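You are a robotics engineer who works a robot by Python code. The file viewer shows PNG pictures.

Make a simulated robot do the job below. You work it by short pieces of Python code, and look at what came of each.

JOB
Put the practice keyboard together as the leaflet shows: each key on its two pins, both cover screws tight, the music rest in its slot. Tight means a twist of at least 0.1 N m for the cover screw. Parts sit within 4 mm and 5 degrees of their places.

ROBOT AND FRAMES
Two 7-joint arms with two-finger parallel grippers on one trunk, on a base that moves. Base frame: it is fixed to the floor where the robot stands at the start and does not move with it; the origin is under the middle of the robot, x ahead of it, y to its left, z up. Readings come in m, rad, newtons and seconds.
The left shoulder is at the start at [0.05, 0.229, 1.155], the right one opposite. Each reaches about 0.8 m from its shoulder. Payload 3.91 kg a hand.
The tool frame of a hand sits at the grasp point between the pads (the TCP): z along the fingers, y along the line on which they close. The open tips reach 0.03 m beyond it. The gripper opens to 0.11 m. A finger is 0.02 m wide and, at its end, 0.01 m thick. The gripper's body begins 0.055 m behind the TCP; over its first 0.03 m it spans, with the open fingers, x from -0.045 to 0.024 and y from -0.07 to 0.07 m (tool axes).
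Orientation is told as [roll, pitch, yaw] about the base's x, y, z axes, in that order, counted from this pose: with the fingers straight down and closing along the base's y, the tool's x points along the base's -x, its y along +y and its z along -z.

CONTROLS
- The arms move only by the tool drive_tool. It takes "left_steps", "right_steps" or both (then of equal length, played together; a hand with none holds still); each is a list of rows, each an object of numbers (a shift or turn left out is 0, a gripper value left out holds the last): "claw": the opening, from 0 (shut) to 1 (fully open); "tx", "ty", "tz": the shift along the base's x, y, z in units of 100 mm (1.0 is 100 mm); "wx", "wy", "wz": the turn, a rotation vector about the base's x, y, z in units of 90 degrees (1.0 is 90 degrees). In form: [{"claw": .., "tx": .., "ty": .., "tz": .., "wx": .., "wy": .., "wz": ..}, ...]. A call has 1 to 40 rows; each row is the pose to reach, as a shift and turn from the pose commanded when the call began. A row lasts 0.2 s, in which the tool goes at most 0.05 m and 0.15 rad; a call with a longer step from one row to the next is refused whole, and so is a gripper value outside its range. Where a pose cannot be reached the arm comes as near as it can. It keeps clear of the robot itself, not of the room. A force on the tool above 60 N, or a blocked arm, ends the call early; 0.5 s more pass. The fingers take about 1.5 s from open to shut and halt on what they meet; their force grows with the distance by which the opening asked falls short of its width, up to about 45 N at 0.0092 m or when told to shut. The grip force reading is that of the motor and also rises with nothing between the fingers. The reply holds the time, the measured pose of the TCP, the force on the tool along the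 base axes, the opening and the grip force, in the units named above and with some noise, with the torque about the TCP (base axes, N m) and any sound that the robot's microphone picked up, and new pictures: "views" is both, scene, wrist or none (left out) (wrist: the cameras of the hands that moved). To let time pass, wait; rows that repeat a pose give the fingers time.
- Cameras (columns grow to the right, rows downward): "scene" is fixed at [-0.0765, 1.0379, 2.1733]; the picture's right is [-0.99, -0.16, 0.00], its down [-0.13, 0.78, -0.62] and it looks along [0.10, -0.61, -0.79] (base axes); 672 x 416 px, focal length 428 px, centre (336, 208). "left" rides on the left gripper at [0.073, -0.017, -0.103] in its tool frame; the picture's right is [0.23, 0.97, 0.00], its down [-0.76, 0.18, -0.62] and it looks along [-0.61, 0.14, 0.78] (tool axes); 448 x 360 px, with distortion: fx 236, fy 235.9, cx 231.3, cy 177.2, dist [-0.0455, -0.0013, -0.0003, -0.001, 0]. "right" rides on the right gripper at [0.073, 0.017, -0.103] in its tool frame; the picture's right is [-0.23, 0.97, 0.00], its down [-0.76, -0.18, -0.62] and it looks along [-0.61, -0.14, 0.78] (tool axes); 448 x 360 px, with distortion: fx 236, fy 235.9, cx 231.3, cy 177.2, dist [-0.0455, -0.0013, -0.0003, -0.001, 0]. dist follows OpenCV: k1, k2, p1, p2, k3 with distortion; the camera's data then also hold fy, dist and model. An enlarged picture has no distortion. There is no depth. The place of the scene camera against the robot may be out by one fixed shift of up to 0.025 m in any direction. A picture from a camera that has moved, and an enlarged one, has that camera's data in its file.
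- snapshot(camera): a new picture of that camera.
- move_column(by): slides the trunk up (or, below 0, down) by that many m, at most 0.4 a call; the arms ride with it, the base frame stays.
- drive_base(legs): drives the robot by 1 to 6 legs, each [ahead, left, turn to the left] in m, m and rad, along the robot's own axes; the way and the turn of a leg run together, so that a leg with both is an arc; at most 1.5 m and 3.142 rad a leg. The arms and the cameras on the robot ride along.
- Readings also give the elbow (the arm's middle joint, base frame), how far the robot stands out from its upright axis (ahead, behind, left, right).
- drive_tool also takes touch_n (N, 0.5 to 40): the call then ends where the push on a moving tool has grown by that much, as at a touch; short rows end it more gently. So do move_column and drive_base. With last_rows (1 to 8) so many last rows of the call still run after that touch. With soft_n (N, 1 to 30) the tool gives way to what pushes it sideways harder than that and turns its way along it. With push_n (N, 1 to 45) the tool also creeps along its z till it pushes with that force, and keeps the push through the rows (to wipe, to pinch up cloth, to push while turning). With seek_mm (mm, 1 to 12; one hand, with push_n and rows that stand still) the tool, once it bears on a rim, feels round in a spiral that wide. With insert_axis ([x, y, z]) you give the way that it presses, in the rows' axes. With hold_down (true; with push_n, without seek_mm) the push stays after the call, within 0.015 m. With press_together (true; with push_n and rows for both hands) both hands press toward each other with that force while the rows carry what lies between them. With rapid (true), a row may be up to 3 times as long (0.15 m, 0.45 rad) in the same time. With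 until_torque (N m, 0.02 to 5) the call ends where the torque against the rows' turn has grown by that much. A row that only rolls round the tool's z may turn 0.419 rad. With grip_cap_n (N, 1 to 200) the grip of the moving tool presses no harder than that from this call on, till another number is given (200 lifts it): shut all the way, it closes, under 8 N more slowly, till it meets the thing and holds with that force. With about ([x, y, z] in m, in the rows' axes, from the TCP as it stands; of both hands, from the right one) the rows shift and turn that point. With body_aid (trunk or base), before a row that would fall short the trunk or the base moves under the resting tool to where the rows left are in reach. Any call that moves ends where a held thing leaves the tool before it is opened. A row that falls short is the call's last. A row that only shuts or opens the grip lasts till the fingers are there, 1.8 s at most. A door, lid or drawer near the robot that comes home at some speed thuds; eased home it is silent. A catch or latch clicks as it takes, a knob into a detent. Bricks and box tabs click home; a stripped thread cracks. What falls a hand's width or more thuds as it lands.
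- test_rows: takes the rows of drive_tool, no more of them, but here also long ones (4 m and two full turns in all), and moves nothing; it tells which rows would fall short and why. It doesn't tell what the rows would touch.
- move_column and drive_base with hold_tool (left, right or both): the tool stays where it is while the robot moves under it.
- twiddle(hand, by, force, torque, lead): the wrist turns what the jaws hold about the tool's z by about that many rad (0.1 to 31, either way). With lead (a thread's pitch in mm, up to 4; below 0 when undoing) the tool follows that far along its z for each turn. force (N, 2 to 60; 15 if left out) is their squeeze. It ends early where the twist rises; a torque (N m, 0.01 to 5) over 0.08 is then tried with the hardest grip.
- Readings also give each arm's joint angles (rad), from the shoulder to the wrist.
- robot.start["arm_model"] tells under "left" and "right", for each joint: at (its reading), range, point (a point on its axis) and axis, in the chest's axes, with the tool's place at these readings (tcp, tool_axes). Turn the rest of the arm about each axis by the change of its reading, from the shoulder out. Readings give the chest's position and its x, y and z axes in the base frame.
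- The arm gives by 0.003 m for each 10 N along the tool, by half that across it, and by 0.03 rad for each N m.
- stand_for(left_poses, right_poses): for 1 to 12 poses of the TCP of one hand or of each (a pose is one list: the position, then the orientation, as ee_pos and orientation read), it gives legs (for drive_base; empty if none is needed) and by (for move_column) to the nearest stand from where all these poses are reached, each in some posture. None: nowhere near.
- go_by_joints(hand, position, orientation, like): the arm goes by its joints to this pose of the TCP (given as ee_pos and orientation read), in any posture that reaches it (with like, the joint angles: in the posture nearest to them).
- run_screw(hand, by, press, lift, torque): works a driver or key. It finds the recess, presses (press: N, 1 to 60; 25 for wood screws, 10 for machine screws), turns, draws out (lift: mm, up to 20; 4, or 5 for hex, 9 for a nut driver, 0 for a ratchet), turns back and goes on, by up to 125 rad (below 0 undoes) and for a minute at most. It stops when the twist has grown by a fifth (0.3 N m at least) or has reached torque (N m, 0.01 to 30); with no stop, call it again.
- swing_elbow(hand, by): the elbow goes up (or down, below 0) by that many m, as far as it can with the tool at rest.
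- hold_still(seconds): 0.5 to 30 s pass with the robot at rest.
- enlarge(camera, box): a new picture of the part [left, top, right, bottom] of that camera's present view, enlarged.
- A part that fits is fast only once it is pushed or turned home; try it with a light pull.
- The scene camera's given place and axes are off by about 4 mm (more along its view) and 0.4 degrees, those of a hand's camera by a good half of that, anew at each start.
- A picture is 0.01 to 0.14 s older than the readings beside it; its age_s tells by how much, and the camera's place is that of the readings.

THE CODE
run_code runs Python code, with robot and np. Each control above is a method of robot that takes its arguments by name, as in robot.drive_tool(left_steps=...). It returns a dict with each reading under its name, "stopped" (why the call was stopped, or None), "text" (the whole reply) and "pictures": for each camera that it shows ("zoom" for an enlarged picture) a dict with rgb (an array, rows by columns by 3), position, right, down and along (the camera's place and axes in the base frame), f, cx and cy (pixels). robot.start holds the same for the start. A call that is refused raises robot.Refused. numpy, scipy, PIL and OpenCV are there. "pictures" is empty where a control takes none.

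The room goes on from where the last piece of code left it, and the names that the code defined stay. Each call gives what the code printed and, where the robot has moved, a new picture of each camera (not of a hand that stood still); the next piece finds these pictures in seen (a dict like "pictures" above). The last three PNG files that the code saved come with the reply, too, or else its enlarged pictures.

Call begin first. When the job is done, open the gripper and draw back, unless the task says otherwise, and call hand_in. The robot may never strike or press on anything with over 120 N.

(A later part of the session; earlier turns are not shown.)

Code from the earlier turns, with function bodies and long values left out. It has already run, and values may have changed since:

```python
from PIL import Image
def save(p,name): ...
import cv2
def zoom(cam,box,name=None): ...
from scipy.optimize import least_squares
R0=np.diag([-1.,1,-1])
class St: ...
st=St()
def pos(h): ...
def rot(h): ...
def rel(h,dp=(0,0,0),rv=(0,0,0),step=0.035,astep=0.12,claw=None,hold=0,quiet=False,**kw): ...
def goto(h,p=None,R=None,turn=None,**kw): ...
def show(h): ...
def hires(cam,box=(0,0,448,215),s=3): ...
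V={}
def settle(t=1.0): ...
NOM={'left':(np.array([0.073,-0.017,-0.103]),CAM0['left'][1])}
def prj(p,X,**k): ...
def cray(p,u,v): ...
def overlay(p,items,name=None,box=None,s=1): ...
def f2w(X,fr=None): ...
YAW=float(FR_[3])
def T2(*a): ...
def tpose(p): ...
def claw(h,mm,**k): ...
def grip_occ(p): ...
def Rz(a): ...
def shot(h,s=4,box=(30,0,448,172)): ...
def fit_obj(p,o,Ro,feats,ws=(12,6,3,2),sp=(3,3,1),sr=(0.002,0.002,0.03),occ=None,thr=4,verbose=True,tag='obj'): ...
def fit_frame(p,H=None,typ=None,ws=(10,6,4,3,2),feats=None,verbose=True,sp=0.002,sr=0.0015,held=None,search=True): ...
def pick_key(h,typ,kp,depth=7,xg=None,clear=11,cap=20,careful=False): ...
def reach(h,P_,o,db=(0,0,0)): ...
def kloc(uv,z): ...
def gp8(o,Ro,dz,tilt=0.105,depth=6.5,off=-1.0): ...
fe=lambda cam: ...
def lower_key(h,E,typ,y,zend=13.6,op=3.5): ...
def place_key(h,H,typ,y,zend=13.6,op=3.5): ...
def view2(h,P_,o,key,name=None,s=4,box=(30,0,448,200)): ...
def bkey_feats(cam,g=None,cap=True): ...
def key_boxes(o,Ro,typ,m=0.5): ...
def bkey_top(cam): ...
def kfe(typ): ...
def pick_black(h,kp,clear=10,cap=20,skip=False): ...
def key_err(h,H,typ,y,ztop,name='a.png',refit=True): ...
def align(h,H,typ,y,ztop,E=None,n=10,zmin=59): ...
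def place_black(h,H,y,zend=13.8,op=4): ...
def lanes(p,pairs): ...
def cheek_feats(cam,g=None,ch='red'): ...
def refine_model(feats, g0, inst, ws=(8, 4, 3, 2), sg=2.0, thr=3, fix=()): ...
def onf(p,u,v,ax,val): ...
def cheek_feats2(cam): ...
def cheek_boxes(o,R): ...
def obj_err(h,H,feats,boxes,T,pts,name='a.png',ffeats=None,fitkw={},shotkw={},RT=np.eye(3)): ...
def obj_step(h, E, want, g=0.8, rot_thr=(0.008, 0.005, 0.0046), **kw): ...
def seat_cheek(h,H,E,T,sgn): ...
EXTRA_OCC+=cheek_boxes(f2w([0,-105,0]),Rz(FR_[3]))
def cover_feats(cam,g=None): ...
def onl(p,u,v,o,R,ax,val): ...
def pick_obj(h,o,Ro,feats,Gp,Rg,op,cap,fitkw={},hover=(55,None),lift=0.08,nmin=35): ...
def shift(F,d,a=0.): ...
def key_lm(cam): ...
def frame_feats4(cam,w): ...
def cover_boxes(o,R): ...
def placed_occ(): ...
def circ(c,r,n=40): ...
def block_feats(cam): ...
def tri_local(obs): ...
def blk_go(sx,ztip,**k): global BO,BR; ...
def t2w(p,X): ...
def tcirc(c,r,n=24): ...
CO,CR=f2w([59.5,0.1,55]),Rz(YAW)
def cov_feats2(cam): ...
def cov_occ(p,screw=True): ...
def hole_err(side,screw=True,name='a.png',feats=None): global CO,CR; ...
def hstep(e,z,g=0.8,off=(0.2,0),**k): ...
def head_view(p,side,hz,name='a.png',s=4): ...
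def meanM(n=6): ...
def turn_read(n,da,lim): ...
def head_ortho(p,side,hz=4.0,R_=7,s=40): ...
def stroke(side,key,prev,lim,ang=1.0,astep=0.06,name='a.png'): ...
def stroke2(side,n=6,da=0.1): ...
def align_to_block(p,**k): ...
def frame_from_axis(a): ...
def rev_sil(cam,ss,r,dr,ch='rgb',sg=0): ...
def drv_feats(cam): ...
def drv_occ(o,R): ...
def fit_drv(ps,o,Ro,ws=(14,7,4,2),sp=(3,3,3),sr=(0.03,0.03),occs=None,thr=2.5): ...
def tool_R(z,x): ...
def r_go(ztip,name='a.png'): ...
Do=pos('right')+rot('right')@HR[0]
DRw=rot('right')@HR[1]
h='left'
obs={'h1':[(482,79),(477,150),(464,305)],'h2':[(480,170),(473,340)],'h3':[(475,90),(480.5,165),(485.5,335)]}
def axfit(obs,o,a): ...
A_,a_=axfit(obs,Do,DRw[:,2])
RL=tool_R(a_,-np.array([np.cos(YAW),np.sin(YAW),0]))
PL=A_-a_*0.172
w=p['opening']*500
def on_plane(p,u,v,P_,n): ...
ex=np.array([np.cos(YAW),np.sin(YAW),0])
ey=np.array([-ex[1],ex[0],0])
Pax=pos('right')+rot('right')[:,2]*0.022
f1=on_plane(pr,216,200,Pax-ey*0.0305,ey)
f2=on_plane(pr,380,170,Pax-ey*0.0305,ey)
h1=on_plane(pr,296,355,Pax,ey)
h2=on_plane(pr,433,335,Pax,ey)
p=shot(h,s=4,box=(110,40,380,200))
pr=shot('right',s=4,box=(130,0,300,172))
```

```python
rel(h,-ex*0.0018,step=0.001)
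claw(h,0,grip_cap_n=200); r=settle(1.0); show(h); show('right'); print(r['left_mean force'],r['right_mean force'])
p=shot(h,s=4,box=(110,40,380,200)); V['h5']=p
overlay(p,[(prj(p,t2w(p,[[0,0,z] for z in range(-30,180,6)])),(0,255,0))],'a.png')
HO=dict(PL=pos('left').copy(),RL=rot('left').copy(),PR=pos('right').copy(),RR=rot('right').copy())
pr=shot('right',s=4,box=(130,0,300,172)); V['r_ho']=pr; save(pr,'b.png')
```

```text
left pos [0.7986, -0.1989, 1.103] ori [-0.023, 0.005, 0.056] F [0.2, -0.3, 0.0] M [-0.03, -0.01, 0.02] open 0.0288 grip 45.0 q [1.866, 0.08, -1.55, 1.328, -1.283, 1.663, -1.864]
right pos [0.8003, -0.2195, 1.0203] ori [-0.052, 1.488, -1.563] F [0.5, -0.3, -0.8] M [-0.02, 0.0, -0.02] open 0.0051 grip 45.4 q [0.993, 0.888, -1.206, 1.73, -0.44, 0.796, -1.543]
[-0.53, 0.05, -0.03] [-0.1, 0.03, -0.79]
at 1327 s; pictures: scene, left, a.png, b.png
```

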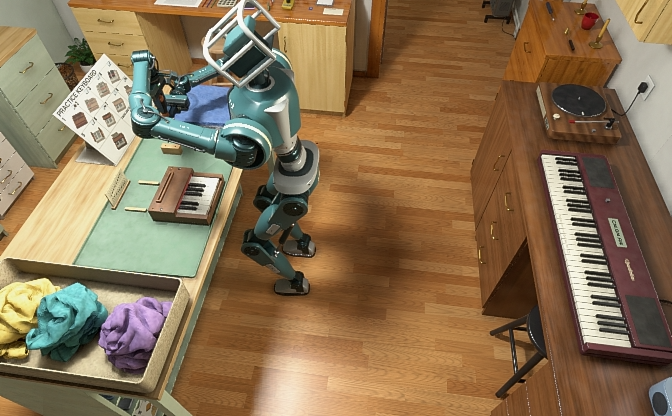

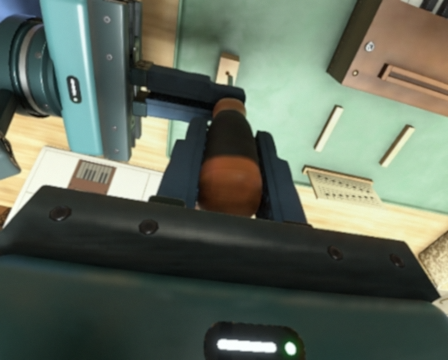

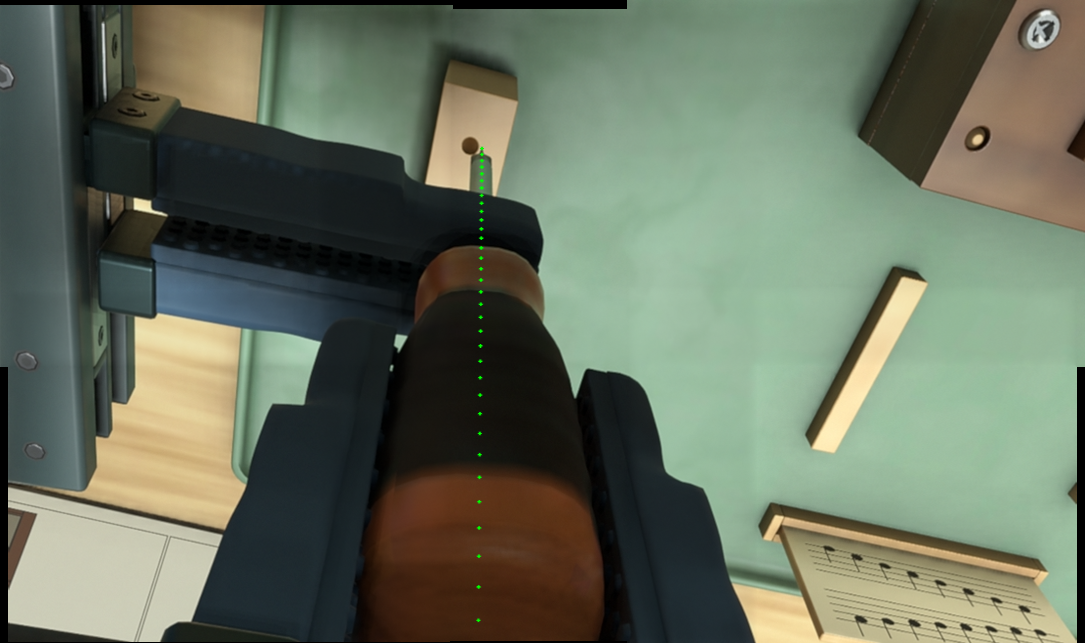

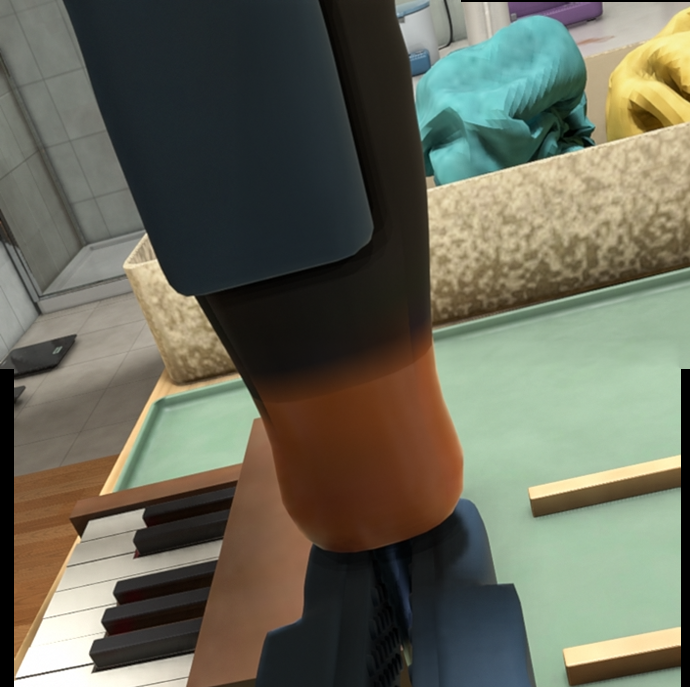

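```python
claw('right',40); r=settle(0.8); print(r['left_mean force'],r['right_mean force'])
rel('right',-rot('right')[:,2]*0.07,step=0.01,touch_n=5); claw('right',100)
rel('right',[0,0,-0.02],step=0.01); show('right'); show(h); print(st.r['right_elbow'])
p=shot(h,s=6,box=(195,40,265,100)); V['h6']=p
overlay(p,[(prj(p,t2w(p,[[0,0,z] for z in range(100,180,6)])),(0,255,0))],'a.png',s=2)
pr=shot('right',s=3,box=(100,0,340,220)); save(pr,'b.png')
```

```text
[0.01, 0.29, -0.22] [0.07, -0.29, -0.11]
right pos [0.803, -0.2887, 1.0044] ori [-0.05, 1.488, -1.563] F [-0.6, 0.6, 0.6] M [-0.01, -0.01, -0.01] open 0.0995 grip 0.0 q [0.909, 1.007, -1.131, 1.663, -0.377, 0.979, -1.635]
left pos [0.7986, -0.1989, 1.1028] ori [-0.023, 0.005, 0.056] F [0.2, 0.0, 0.2] M [0.0, 0.03, 0.01] open 0.0288 grip 44.9 q [1.866, 0.08, -1.55, 1.328, -1.283, 1.662, -1.864]
[0.5673, -0.6406, 1.0575]
at 1335 s; pictures: scene, right, a.png, b.png
```

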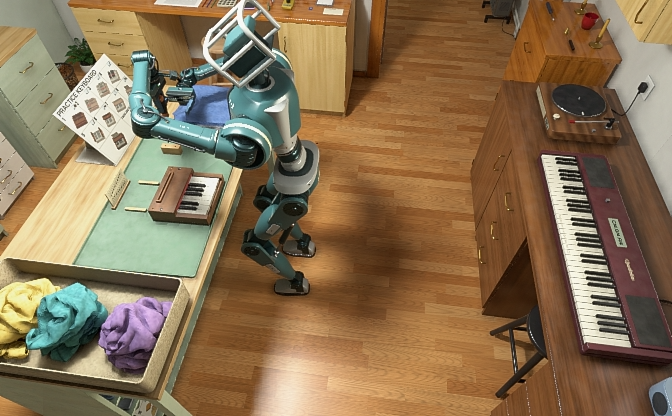

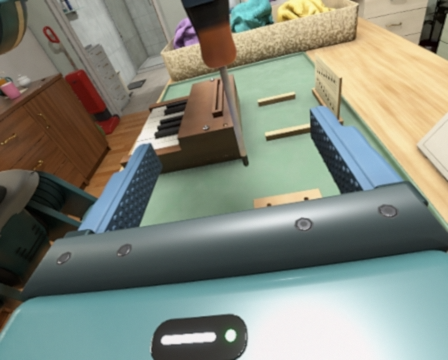

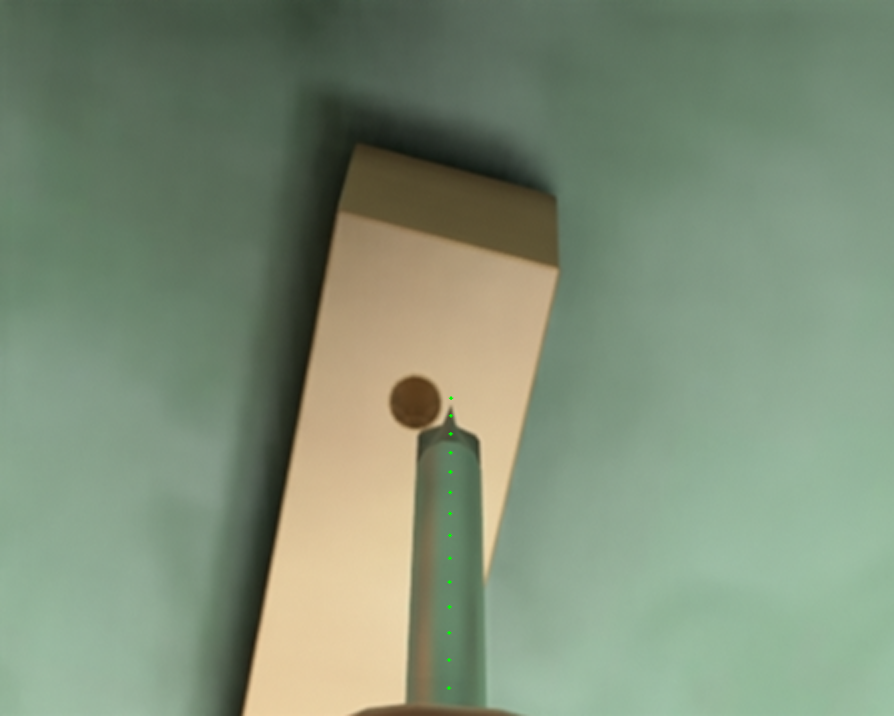

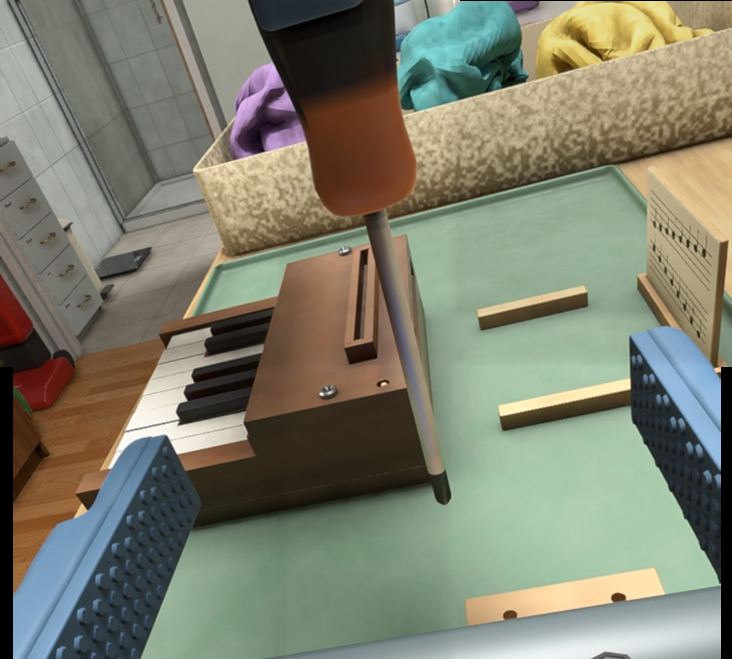

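```python
ims=[]; PT=np.array([0.7986,-0.1989,1.103])
for y in (0,np.pi/2,np.pi):
    goto(h,PT,Rz(YAW+y)@R0); settle(0.8); pz=zoom('right',[215,120,290,180]); pz['cam']='scene'; V['tip%d'%round(y)]=(pz,pos(h).copy(),rot(h).copy())
    axp=pos(h)+np.outer(np.arange(150,176,2),rot(h)[:,2])/1000
    ims.append(overlay(pz,[(prj(pz,axp),(0,255,0))],s=1.4)); print(pos(h),st.r['left_orientation'])
Image.fromarray(np.hstack(ims)).save('a.png')
```

```text
[ 0.7993 -0.1975  1.1035] [-0.001, 0.005, 0.059]
[ 0.799  -0.2002  1.1026] [0.006, -0.003, 1.63]
[ 0.7993 -0.1985  1.1021] [-0.002, -0.002, -3.084]
at 1345 s; pictures: scene, left, a.png
```

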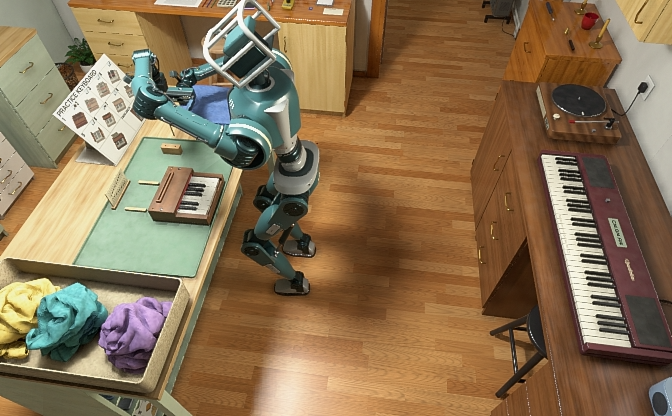

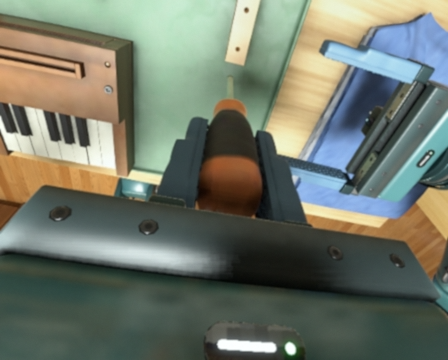

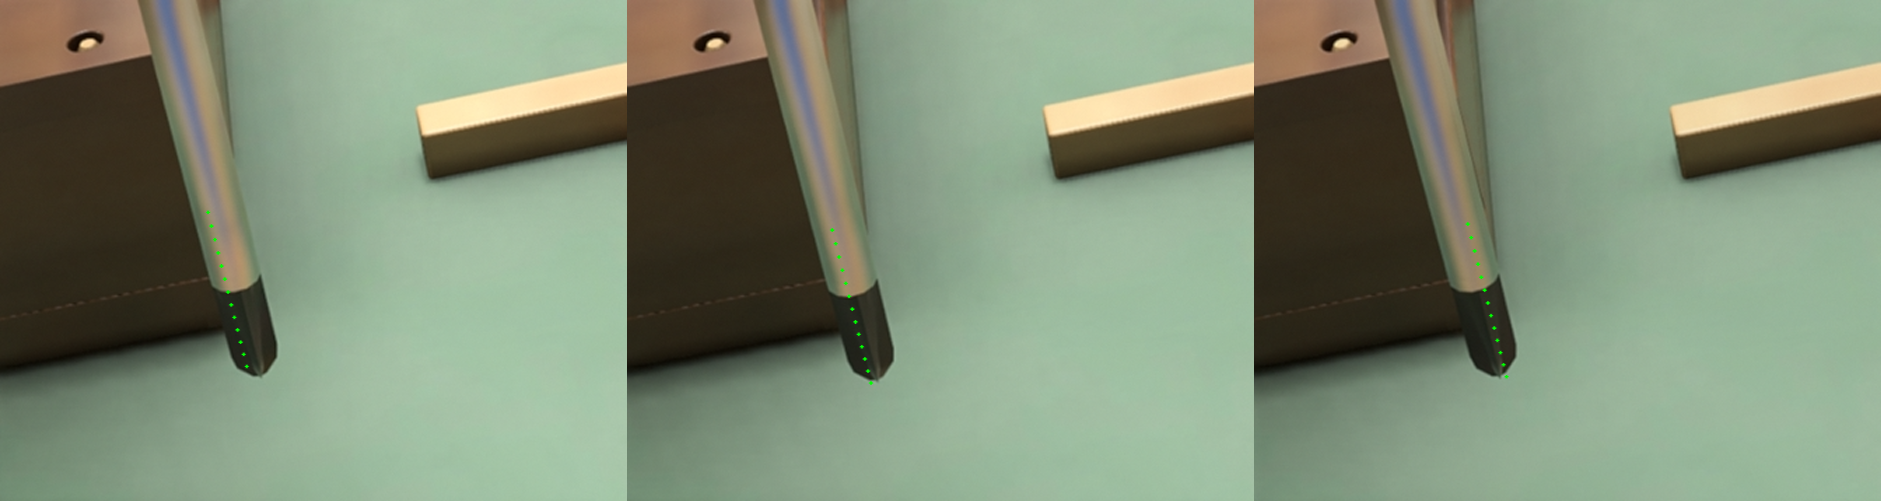

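```python
DT=np.array([-1.0,0,173.5])
def scr_w(side): return f2w([60.1,105*side+0.1,59.0])
def drv_to(side,ang,dz):
    Rt=Rz(YAW+ang)@R0; return scr_w(side)+[0,0,dz/1000]-Rt@DT/1000,Rt
def drv_look(side,name='a.png',zs=6):
    settle(0.6); p=hires('left',(130,20,330,150),5); tp,tR=tpose(p)
    occ=grip_occ(p)+[(CO,CR,(-49,-114.3,-8.5),(49,114.3,-0.6))]+EXTRA_OCC+[(tp,tR,(-18,-18,-35),(18,18,73)),(tp,tR,(-5,-4,70),(4,4,174))]
    o,Ro=fit_obj(p,f2w([59.5,0.1,55]),Rz(YAW),cover_feats,ws=(20,12,7,4,2),sp=(2,2,1.0),sr=(0.004,0.004,0.006),thr=2,occ=occ); p['cov']=(o,Ro)
    S=o+Ro@np.array([0.6,105*side,4.0])/1000; e=(t2w(p,DT)[0]-S)@Ro*1000; tilt=(Ro.T@tpose(p)[1][:,2])[:2]
    print('tip-head',e.round(2),'lean',(tilt*1000).round(1),'F',st.r['left_mean force'])
    u,v=prj(p,[S])[0]; a=overlay(p,[(prj(p,circ(S,0.0044,16)),(255,0,0)),(prj(p,t2w(p,[DT])),(0,255,0))],box=(u-70,v-70,u+70,v+70),s=5)[:700,:700]
    pr=snap_r(S); b=cv2.resize(pr['rgb'],None,fx=700/pr['rgb'].shape[0],fy=700/pr['rgb'].shape[0],interpolation=cv2.INTER_CUBIC)
    if name: Image.fromarray(np.hstack([cv2.resize(a,(700,700)),b[:700]])).save(name)
    return p,e,tilt,pr
def snap_r(S):
    c=pos('right')+rot('right')@NOM['right'][0]; Rc=rot('right')@NOM['right'][1]; d=(S-c)@Rc; x=d[:2]/d[2]; r2=x@x; x=x*(1-0.0455*r2-0.0013*r2*r2)
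    u,v=231.3+236*x[0],177.2+236*x[1]; l,t=float(np.clip(u-25,0,398)),float(np.clip(v-24,0,318))
    pz=zoom('right',[l,t,l+50,t+40]); pz['cam']='scene'; return pz
P_,Rt=drv_to(-1,np.pi-np.radians(31),28); goto(h,P_,Rt,step=0.015)
P_,Rt=drv_to(-1,np.pi-np.radians(31),6); r=goto(h,P_,Rt,step=0.004,touch_n=3); show(h)
p,e,tilt,pr=drv_look(-1); overlay(p,[(p['pts_obj'],(255,0,0))],'b.png')
```

```text
left pos [0.7296, -0.0533, 1.0795] ori [0.002, -0.001, 2.658] F [-0.3, 0.5, 0.2] M [0.02, -0.02, 0.02] open 0.0288 grip 45.2 q [2.152, 0.56, -1.897, 1.932, -1.108, 1.414, 0.717]
obj fit n 126 inl 104 med 0.21 d [-0.68  0.3  -0.21  1.    4.78 -3.55]
tip-head [1.28 0.79 6.68] lean [ 2.9 -1.8] F [0.14, 0.28, -0.39]
at 1350 s; pictures: scene, left, a.png, b.png
```

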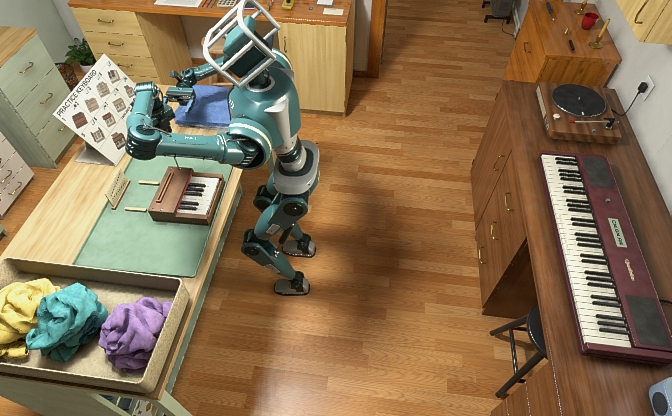

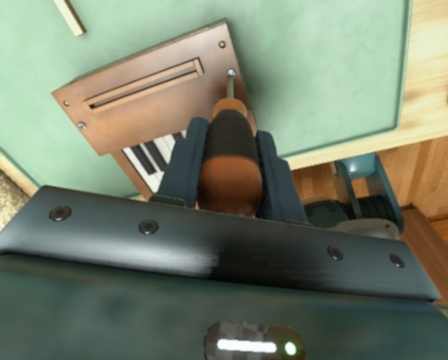

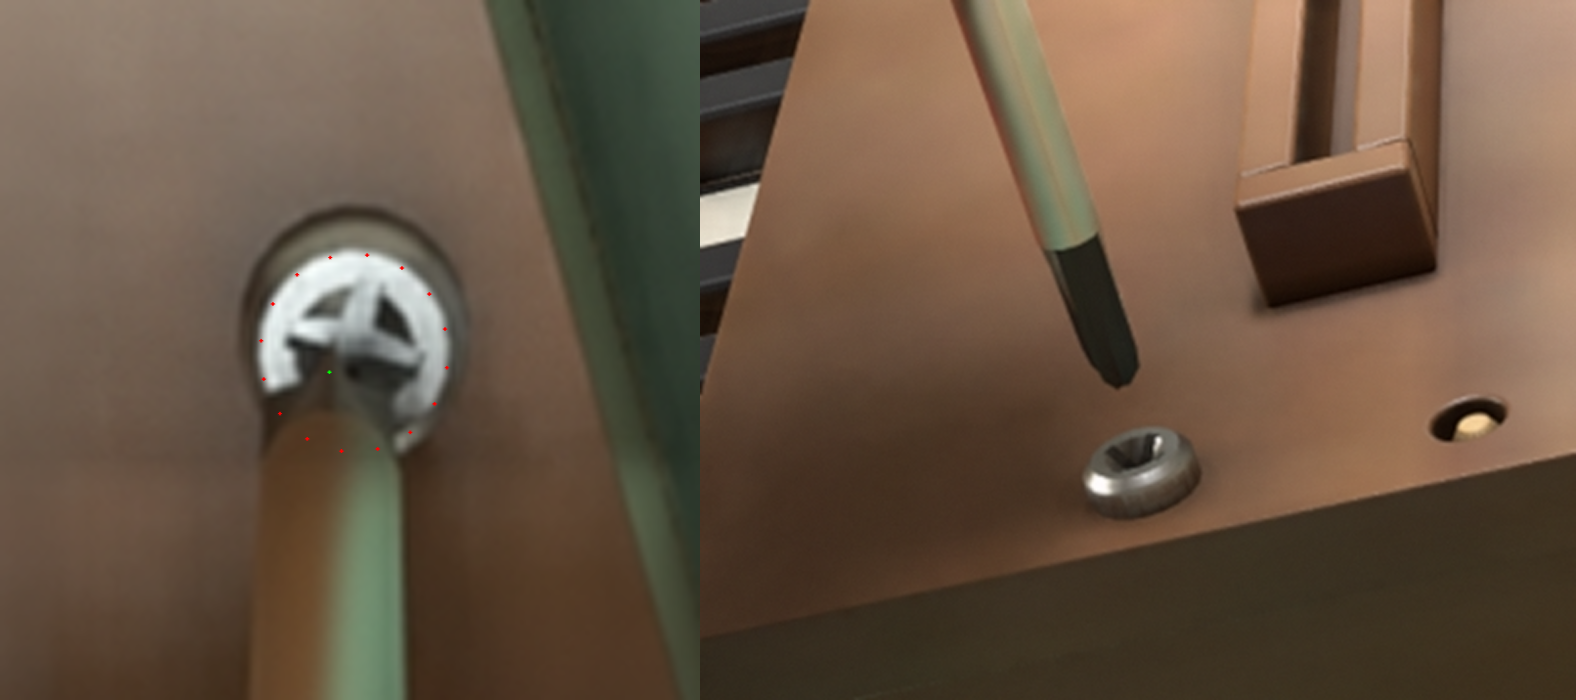

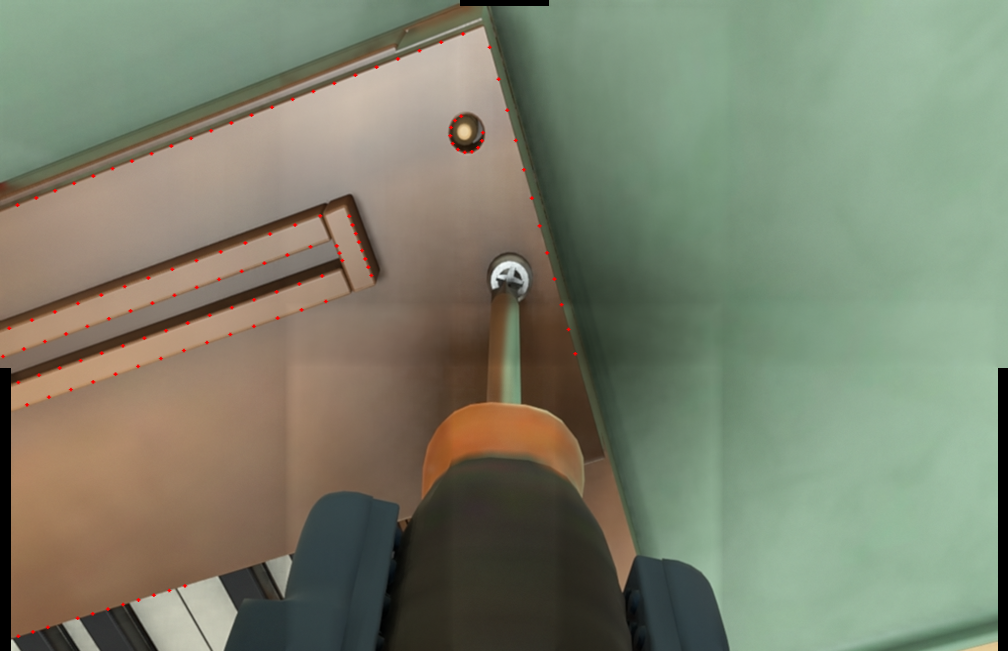

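```python
def dstep(e,z,g=0.8,**k):
    d=np.array([0,0,z])-e; d[:2]*=g
    return rel(h,Rz(YAW)@d/1000,step=k.pop('step',0.001),touch_n=k.pop('touch_n',3),**k)
dstep(e,2); p,e,tilt,pr=drv_look(-1,'b.png')
r=dstep(e,-6,step=0.0007,touch_n=4); p,e,tilt,pr=drv_look(-1); show(h)
```

```text
obj fit n 123 inl 101 med 0.18 d [-1.02 -0.21 -0.23  0.91  4.51 -4.11]
tip-head [-0.57  0.56  2.15] lean [ 3.2 -1.3] F [0.16, 0.34, -0.21]
STOPPED stopped in row 10 (left hand): the force on the tool changed by as much as was asked; the commanded pose now lies on the row's line, as far along as the tool got
obj fit n 121 inl 101 med 0.19 d [-0.33  0.33 -0.46  0.57  3.56 -5.44]
tip-head [ 0.48 -0.16 -2.21] lean [ 4.3 -1.4] F [0.18, -0.03, 0.21]
left pos [0.7296, -0.0541, 1.0706] ori [0.001, -0.001, 2.658] F [-0.2, 0.3, 0.4] M [0.0, 0.0, 0.0] open 0.0288 grip 45.0 q [2.138, 0.559, -1.904, 1.944, -1.127, 1.396, 0.73]
at 1355 s; pictures: scene, left, b.png, a.png
```

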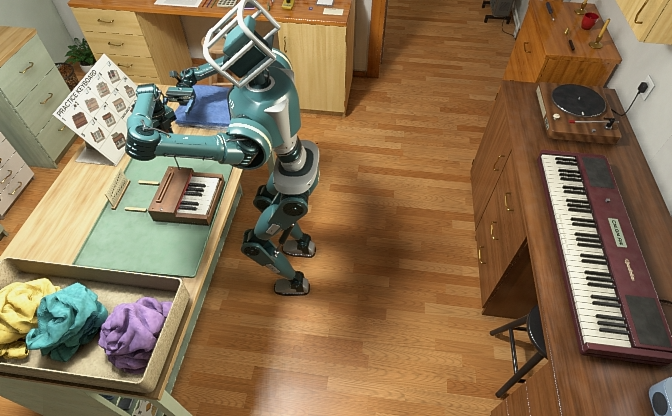

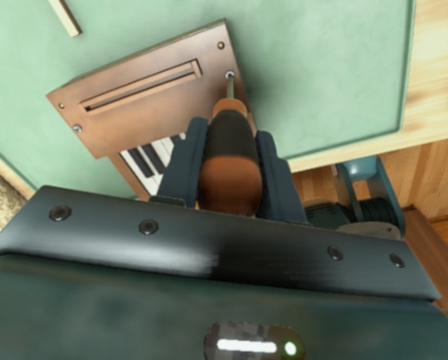

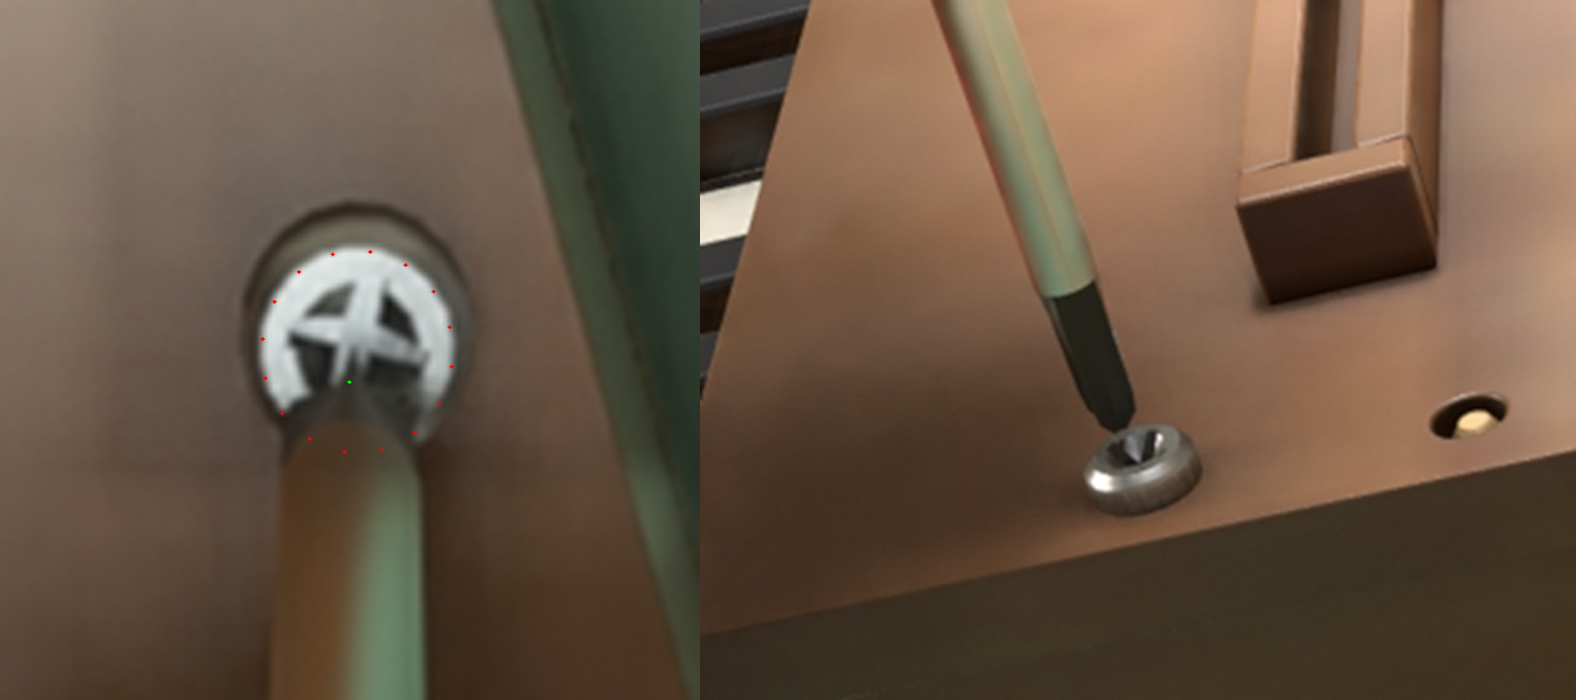

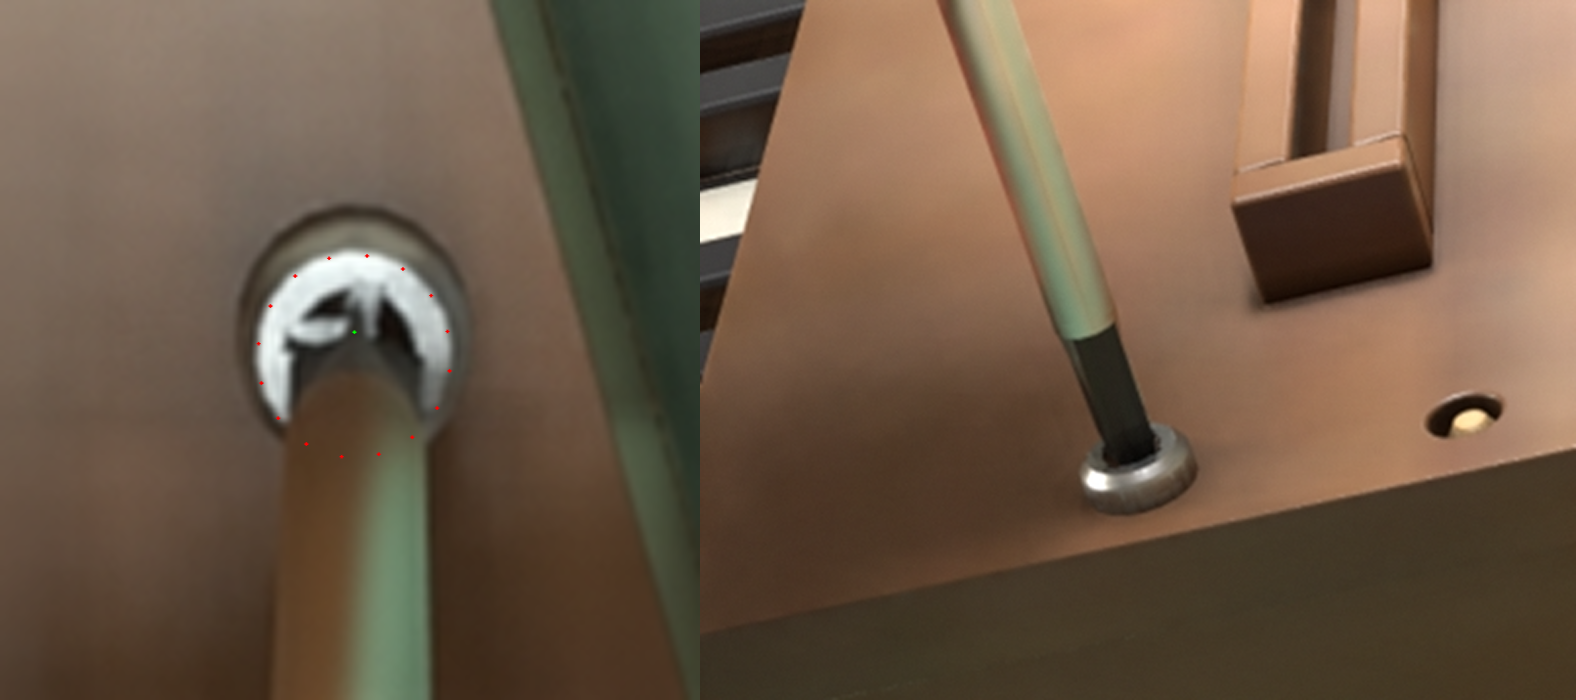

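```python
def press_to(N):
    for i in range(4):
        F=settle(0.6)['left_mean force'][2]
        if abs(F-N)<2: break
        rel(h,[0,0,-np.clip((N-F)*0.0003,-0.003,0.003)],step=0.001)
    return F
def drv_turn(n,da,lim):
    tot=0
    for i in range(n):
        r=rel(h,[0,0,0],[0,0,-da],astep=0.034,about=[float(v) for v in rot(h)@DT/1000],until_torque=0.3); m1=st.r[h+'_moment'][2]; tot+=da
        M,F=meanM(3); print(round(tot,2),st.r['left_orientation'][2],'z',st.r['left_ee_pos'][2],'now',m1,'M',M.round(3),'F',F.round(1), r['text'].split('chest axes')[1].split('\n')[1:])
        if r['stopped'] or M[2]>lim or (m1>lim+0.06 and M[2]>lim*0.5) or F[2]>20: return True
    return False
print(press_to(10)); M0,F0=meanM(4); print(M0,F0)
drv_turn(8,0.1,0.2)
p,e,tilt,pr=drv_look(-1)
```

```text
9.12
[ 0.105   0.0275 -0.03  ] [-0.2    0.6    8.725]
0.1 2.562 z 1.0697 now 0.02 M [-0.013  0.003  0.013] F [ 0.1 -0.4  6.3] []
0.2 2.463 z 1.0696 now 0.02 M [0.    0.043 0.04 ] F [ 0.2 -0.3  5.8] []
0.3 2.37 z 1.0701 now 0.28 M [-0.053  0.057  0.18 ] F [-0.4 -0.1  6.2] []
obj fit n 129 inl 107 med 0.2 d [-0.88  0.16 -1.07 -0.47  2.97 -3.49]
tip-head [ 0.4  -0.32 -2.97] lean [4.2 1.3] F [-0.21, -0.37, 6.13]
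at 1368 s; pictures: scene, left, a.png
```

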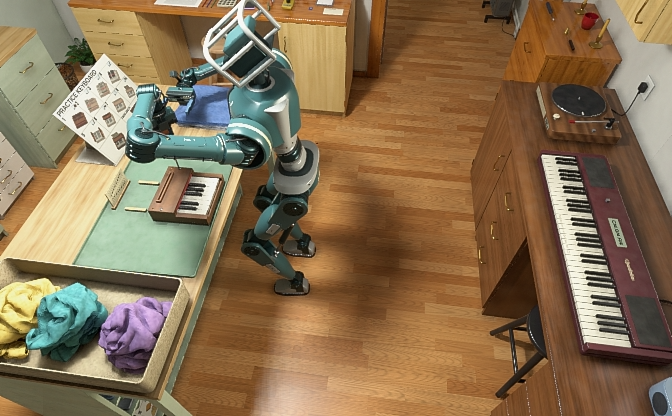

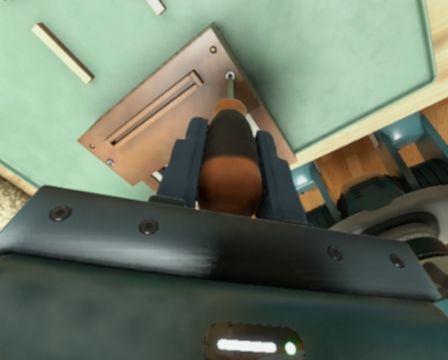

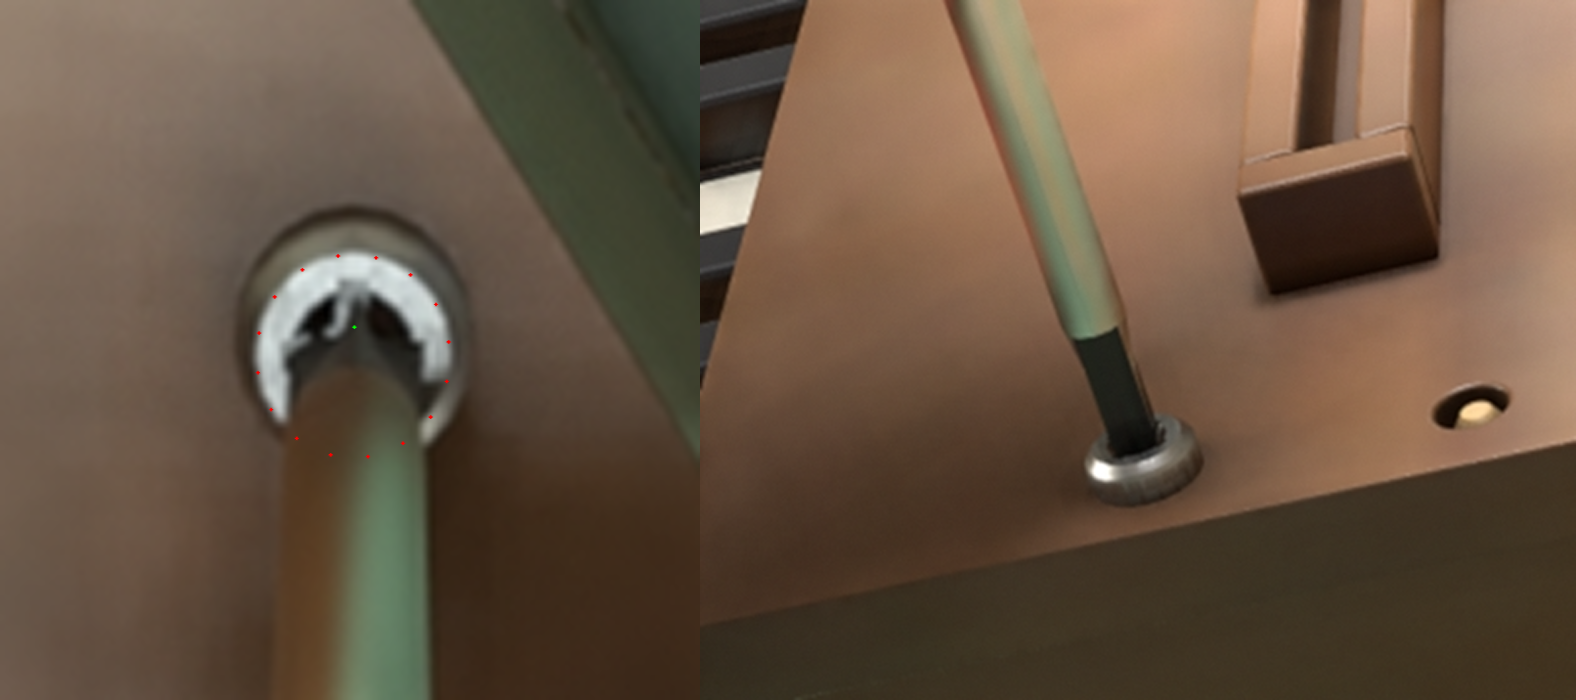

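```python
M,F=meanM(6); print('holding',M,F)
drv_turn(1,0.03,0.2)
M,F=meanM(6); print('holding',M,F)
rel(h,[0,0,0],[0,0,0.1],astep=0.034,about=[float(v) for v in rot(h)@DT/1000]); M,F=meanM(4); print('eased',M,F)
rel(h,[0,0,0.018],step=0.003); M,F=meanM(4); print('free',M,F)
p,e,tilt,pr=drv_look(-1); V['sR5']=p
Image.fromarray(np.hstack([head_ortho(V['sR4'],-1),head_ortho(p,-1)])).save('b.png')
```

```text
holding [-0.035   0.0417  0.14  ] [-0.4333 -0.2167  6.3833]
0.03 2.336 z 1.0701 now 0.27 M [-0.04   0.04   0.147] F [-0.8 -0.3  6.3] []
holding [-0.0283  0.0233  0.0817] [-0.3333  0.0333  6.1   ]
eased [-0.035   0.0125 -0.015 ] [-0.45  -0.175  6.55 ]
free [-0.0025  0.0125 -0.015 ] [-0.025 -0.1    0.   ]
obj fit n 131 inl 107 med 0.22 d [-0.7   0.37  0.01 -0.06  2.03 -1.28]
tip-head [ 0.13  0.88 12.08] lean [0.5 1.5] F [0.15, -0.23, 0.12]
at 1383 s; pictures: scene, left, a.png, b.png
```

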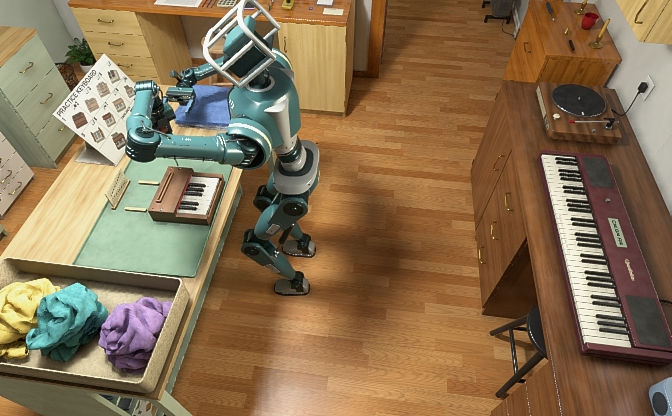

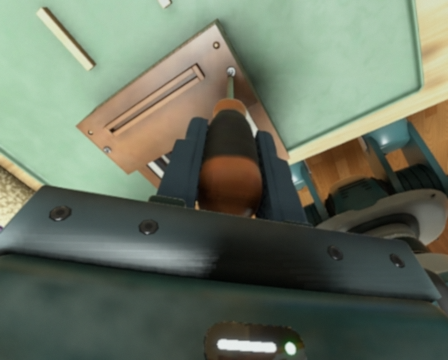

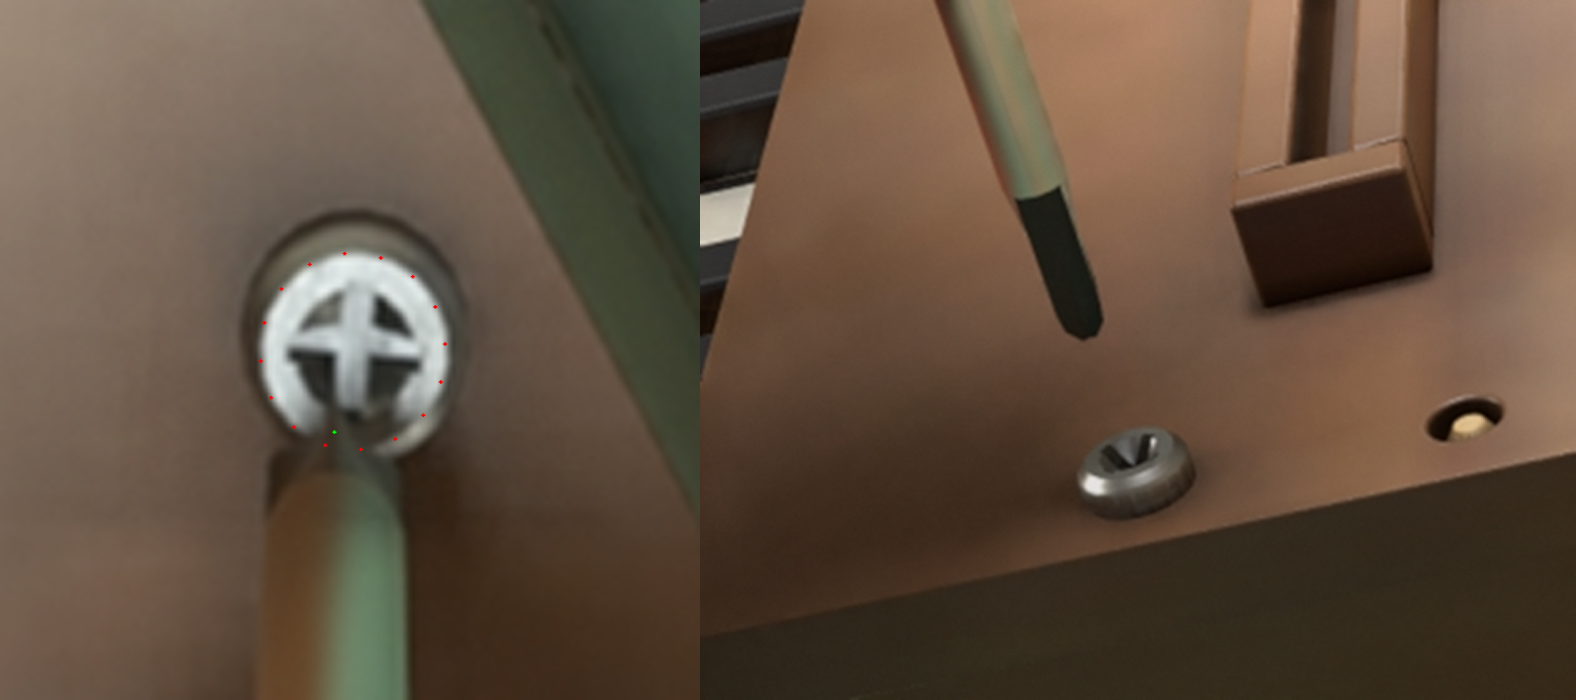

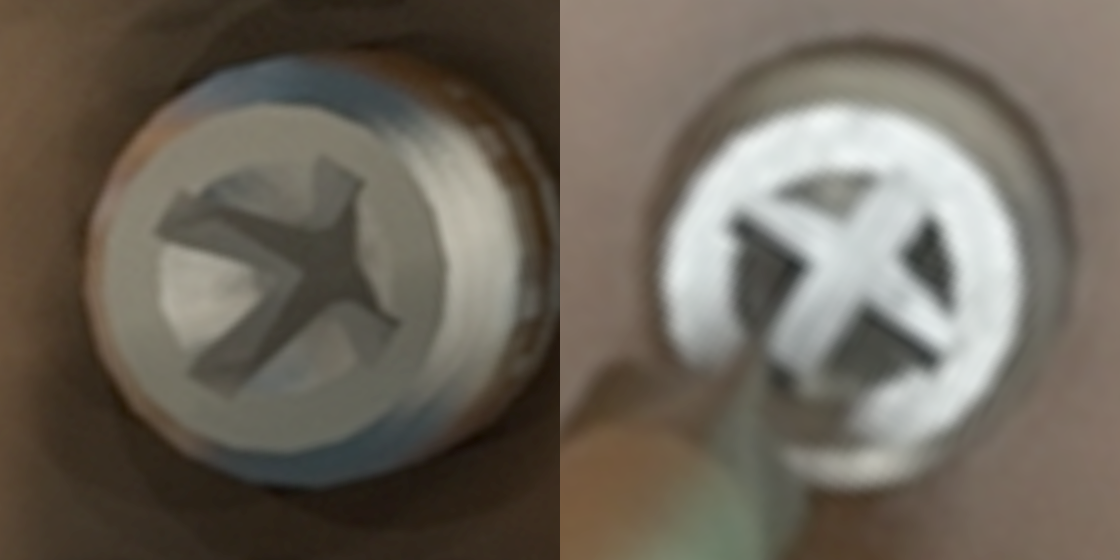

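```python
rel(h,[0,0,0.022],step=0.008)
angL=np.pi-np.radians(5)
P_,Rt=drv_to(1,angL,34); goto(h,P_,Rt,step=0.02)
P_,Rt=drv_to(1,angL,6); r=goto(h,P_,Rt,step=0.004,touch_n=3); show(h)
p,e,tilt,pr=drv_look(1,'b.png'); dstep(e,2.5); p,e,tilt,pr=drv_look(1)
```

```text
left pos [0.7152, 0.1572, 1.0802] ori [-0.001, -0.002, 3.116] F [0.2, 0.0, -1.4] M [-0.01, 0.01, 0.01] open 0.0288 grip 45.1 q [2.267, 1.164, -2.033, 1.998, -1.258, 1.635, 0.707]
obj fit n 118 inl 92 med 0.25 d [-0.42  0.08 -0.01  1.88 -1.86 -0.24]
tip-head [-1.51  0.18  7.09] lean [-2.5 -0.9] F [-0.02, 0.39, -0.99]
obj fit n 112 inl 88 med 0.21 d [-0.66  0.12  0.44  1.76 -1.58 -0.88]
tip-head [-0.4   0.35  2.51] lean [-4.5  0.4] F [0.08, 0.04, -1.0]
at 1391 s; pictures: scene, left, b.png, a.png
```

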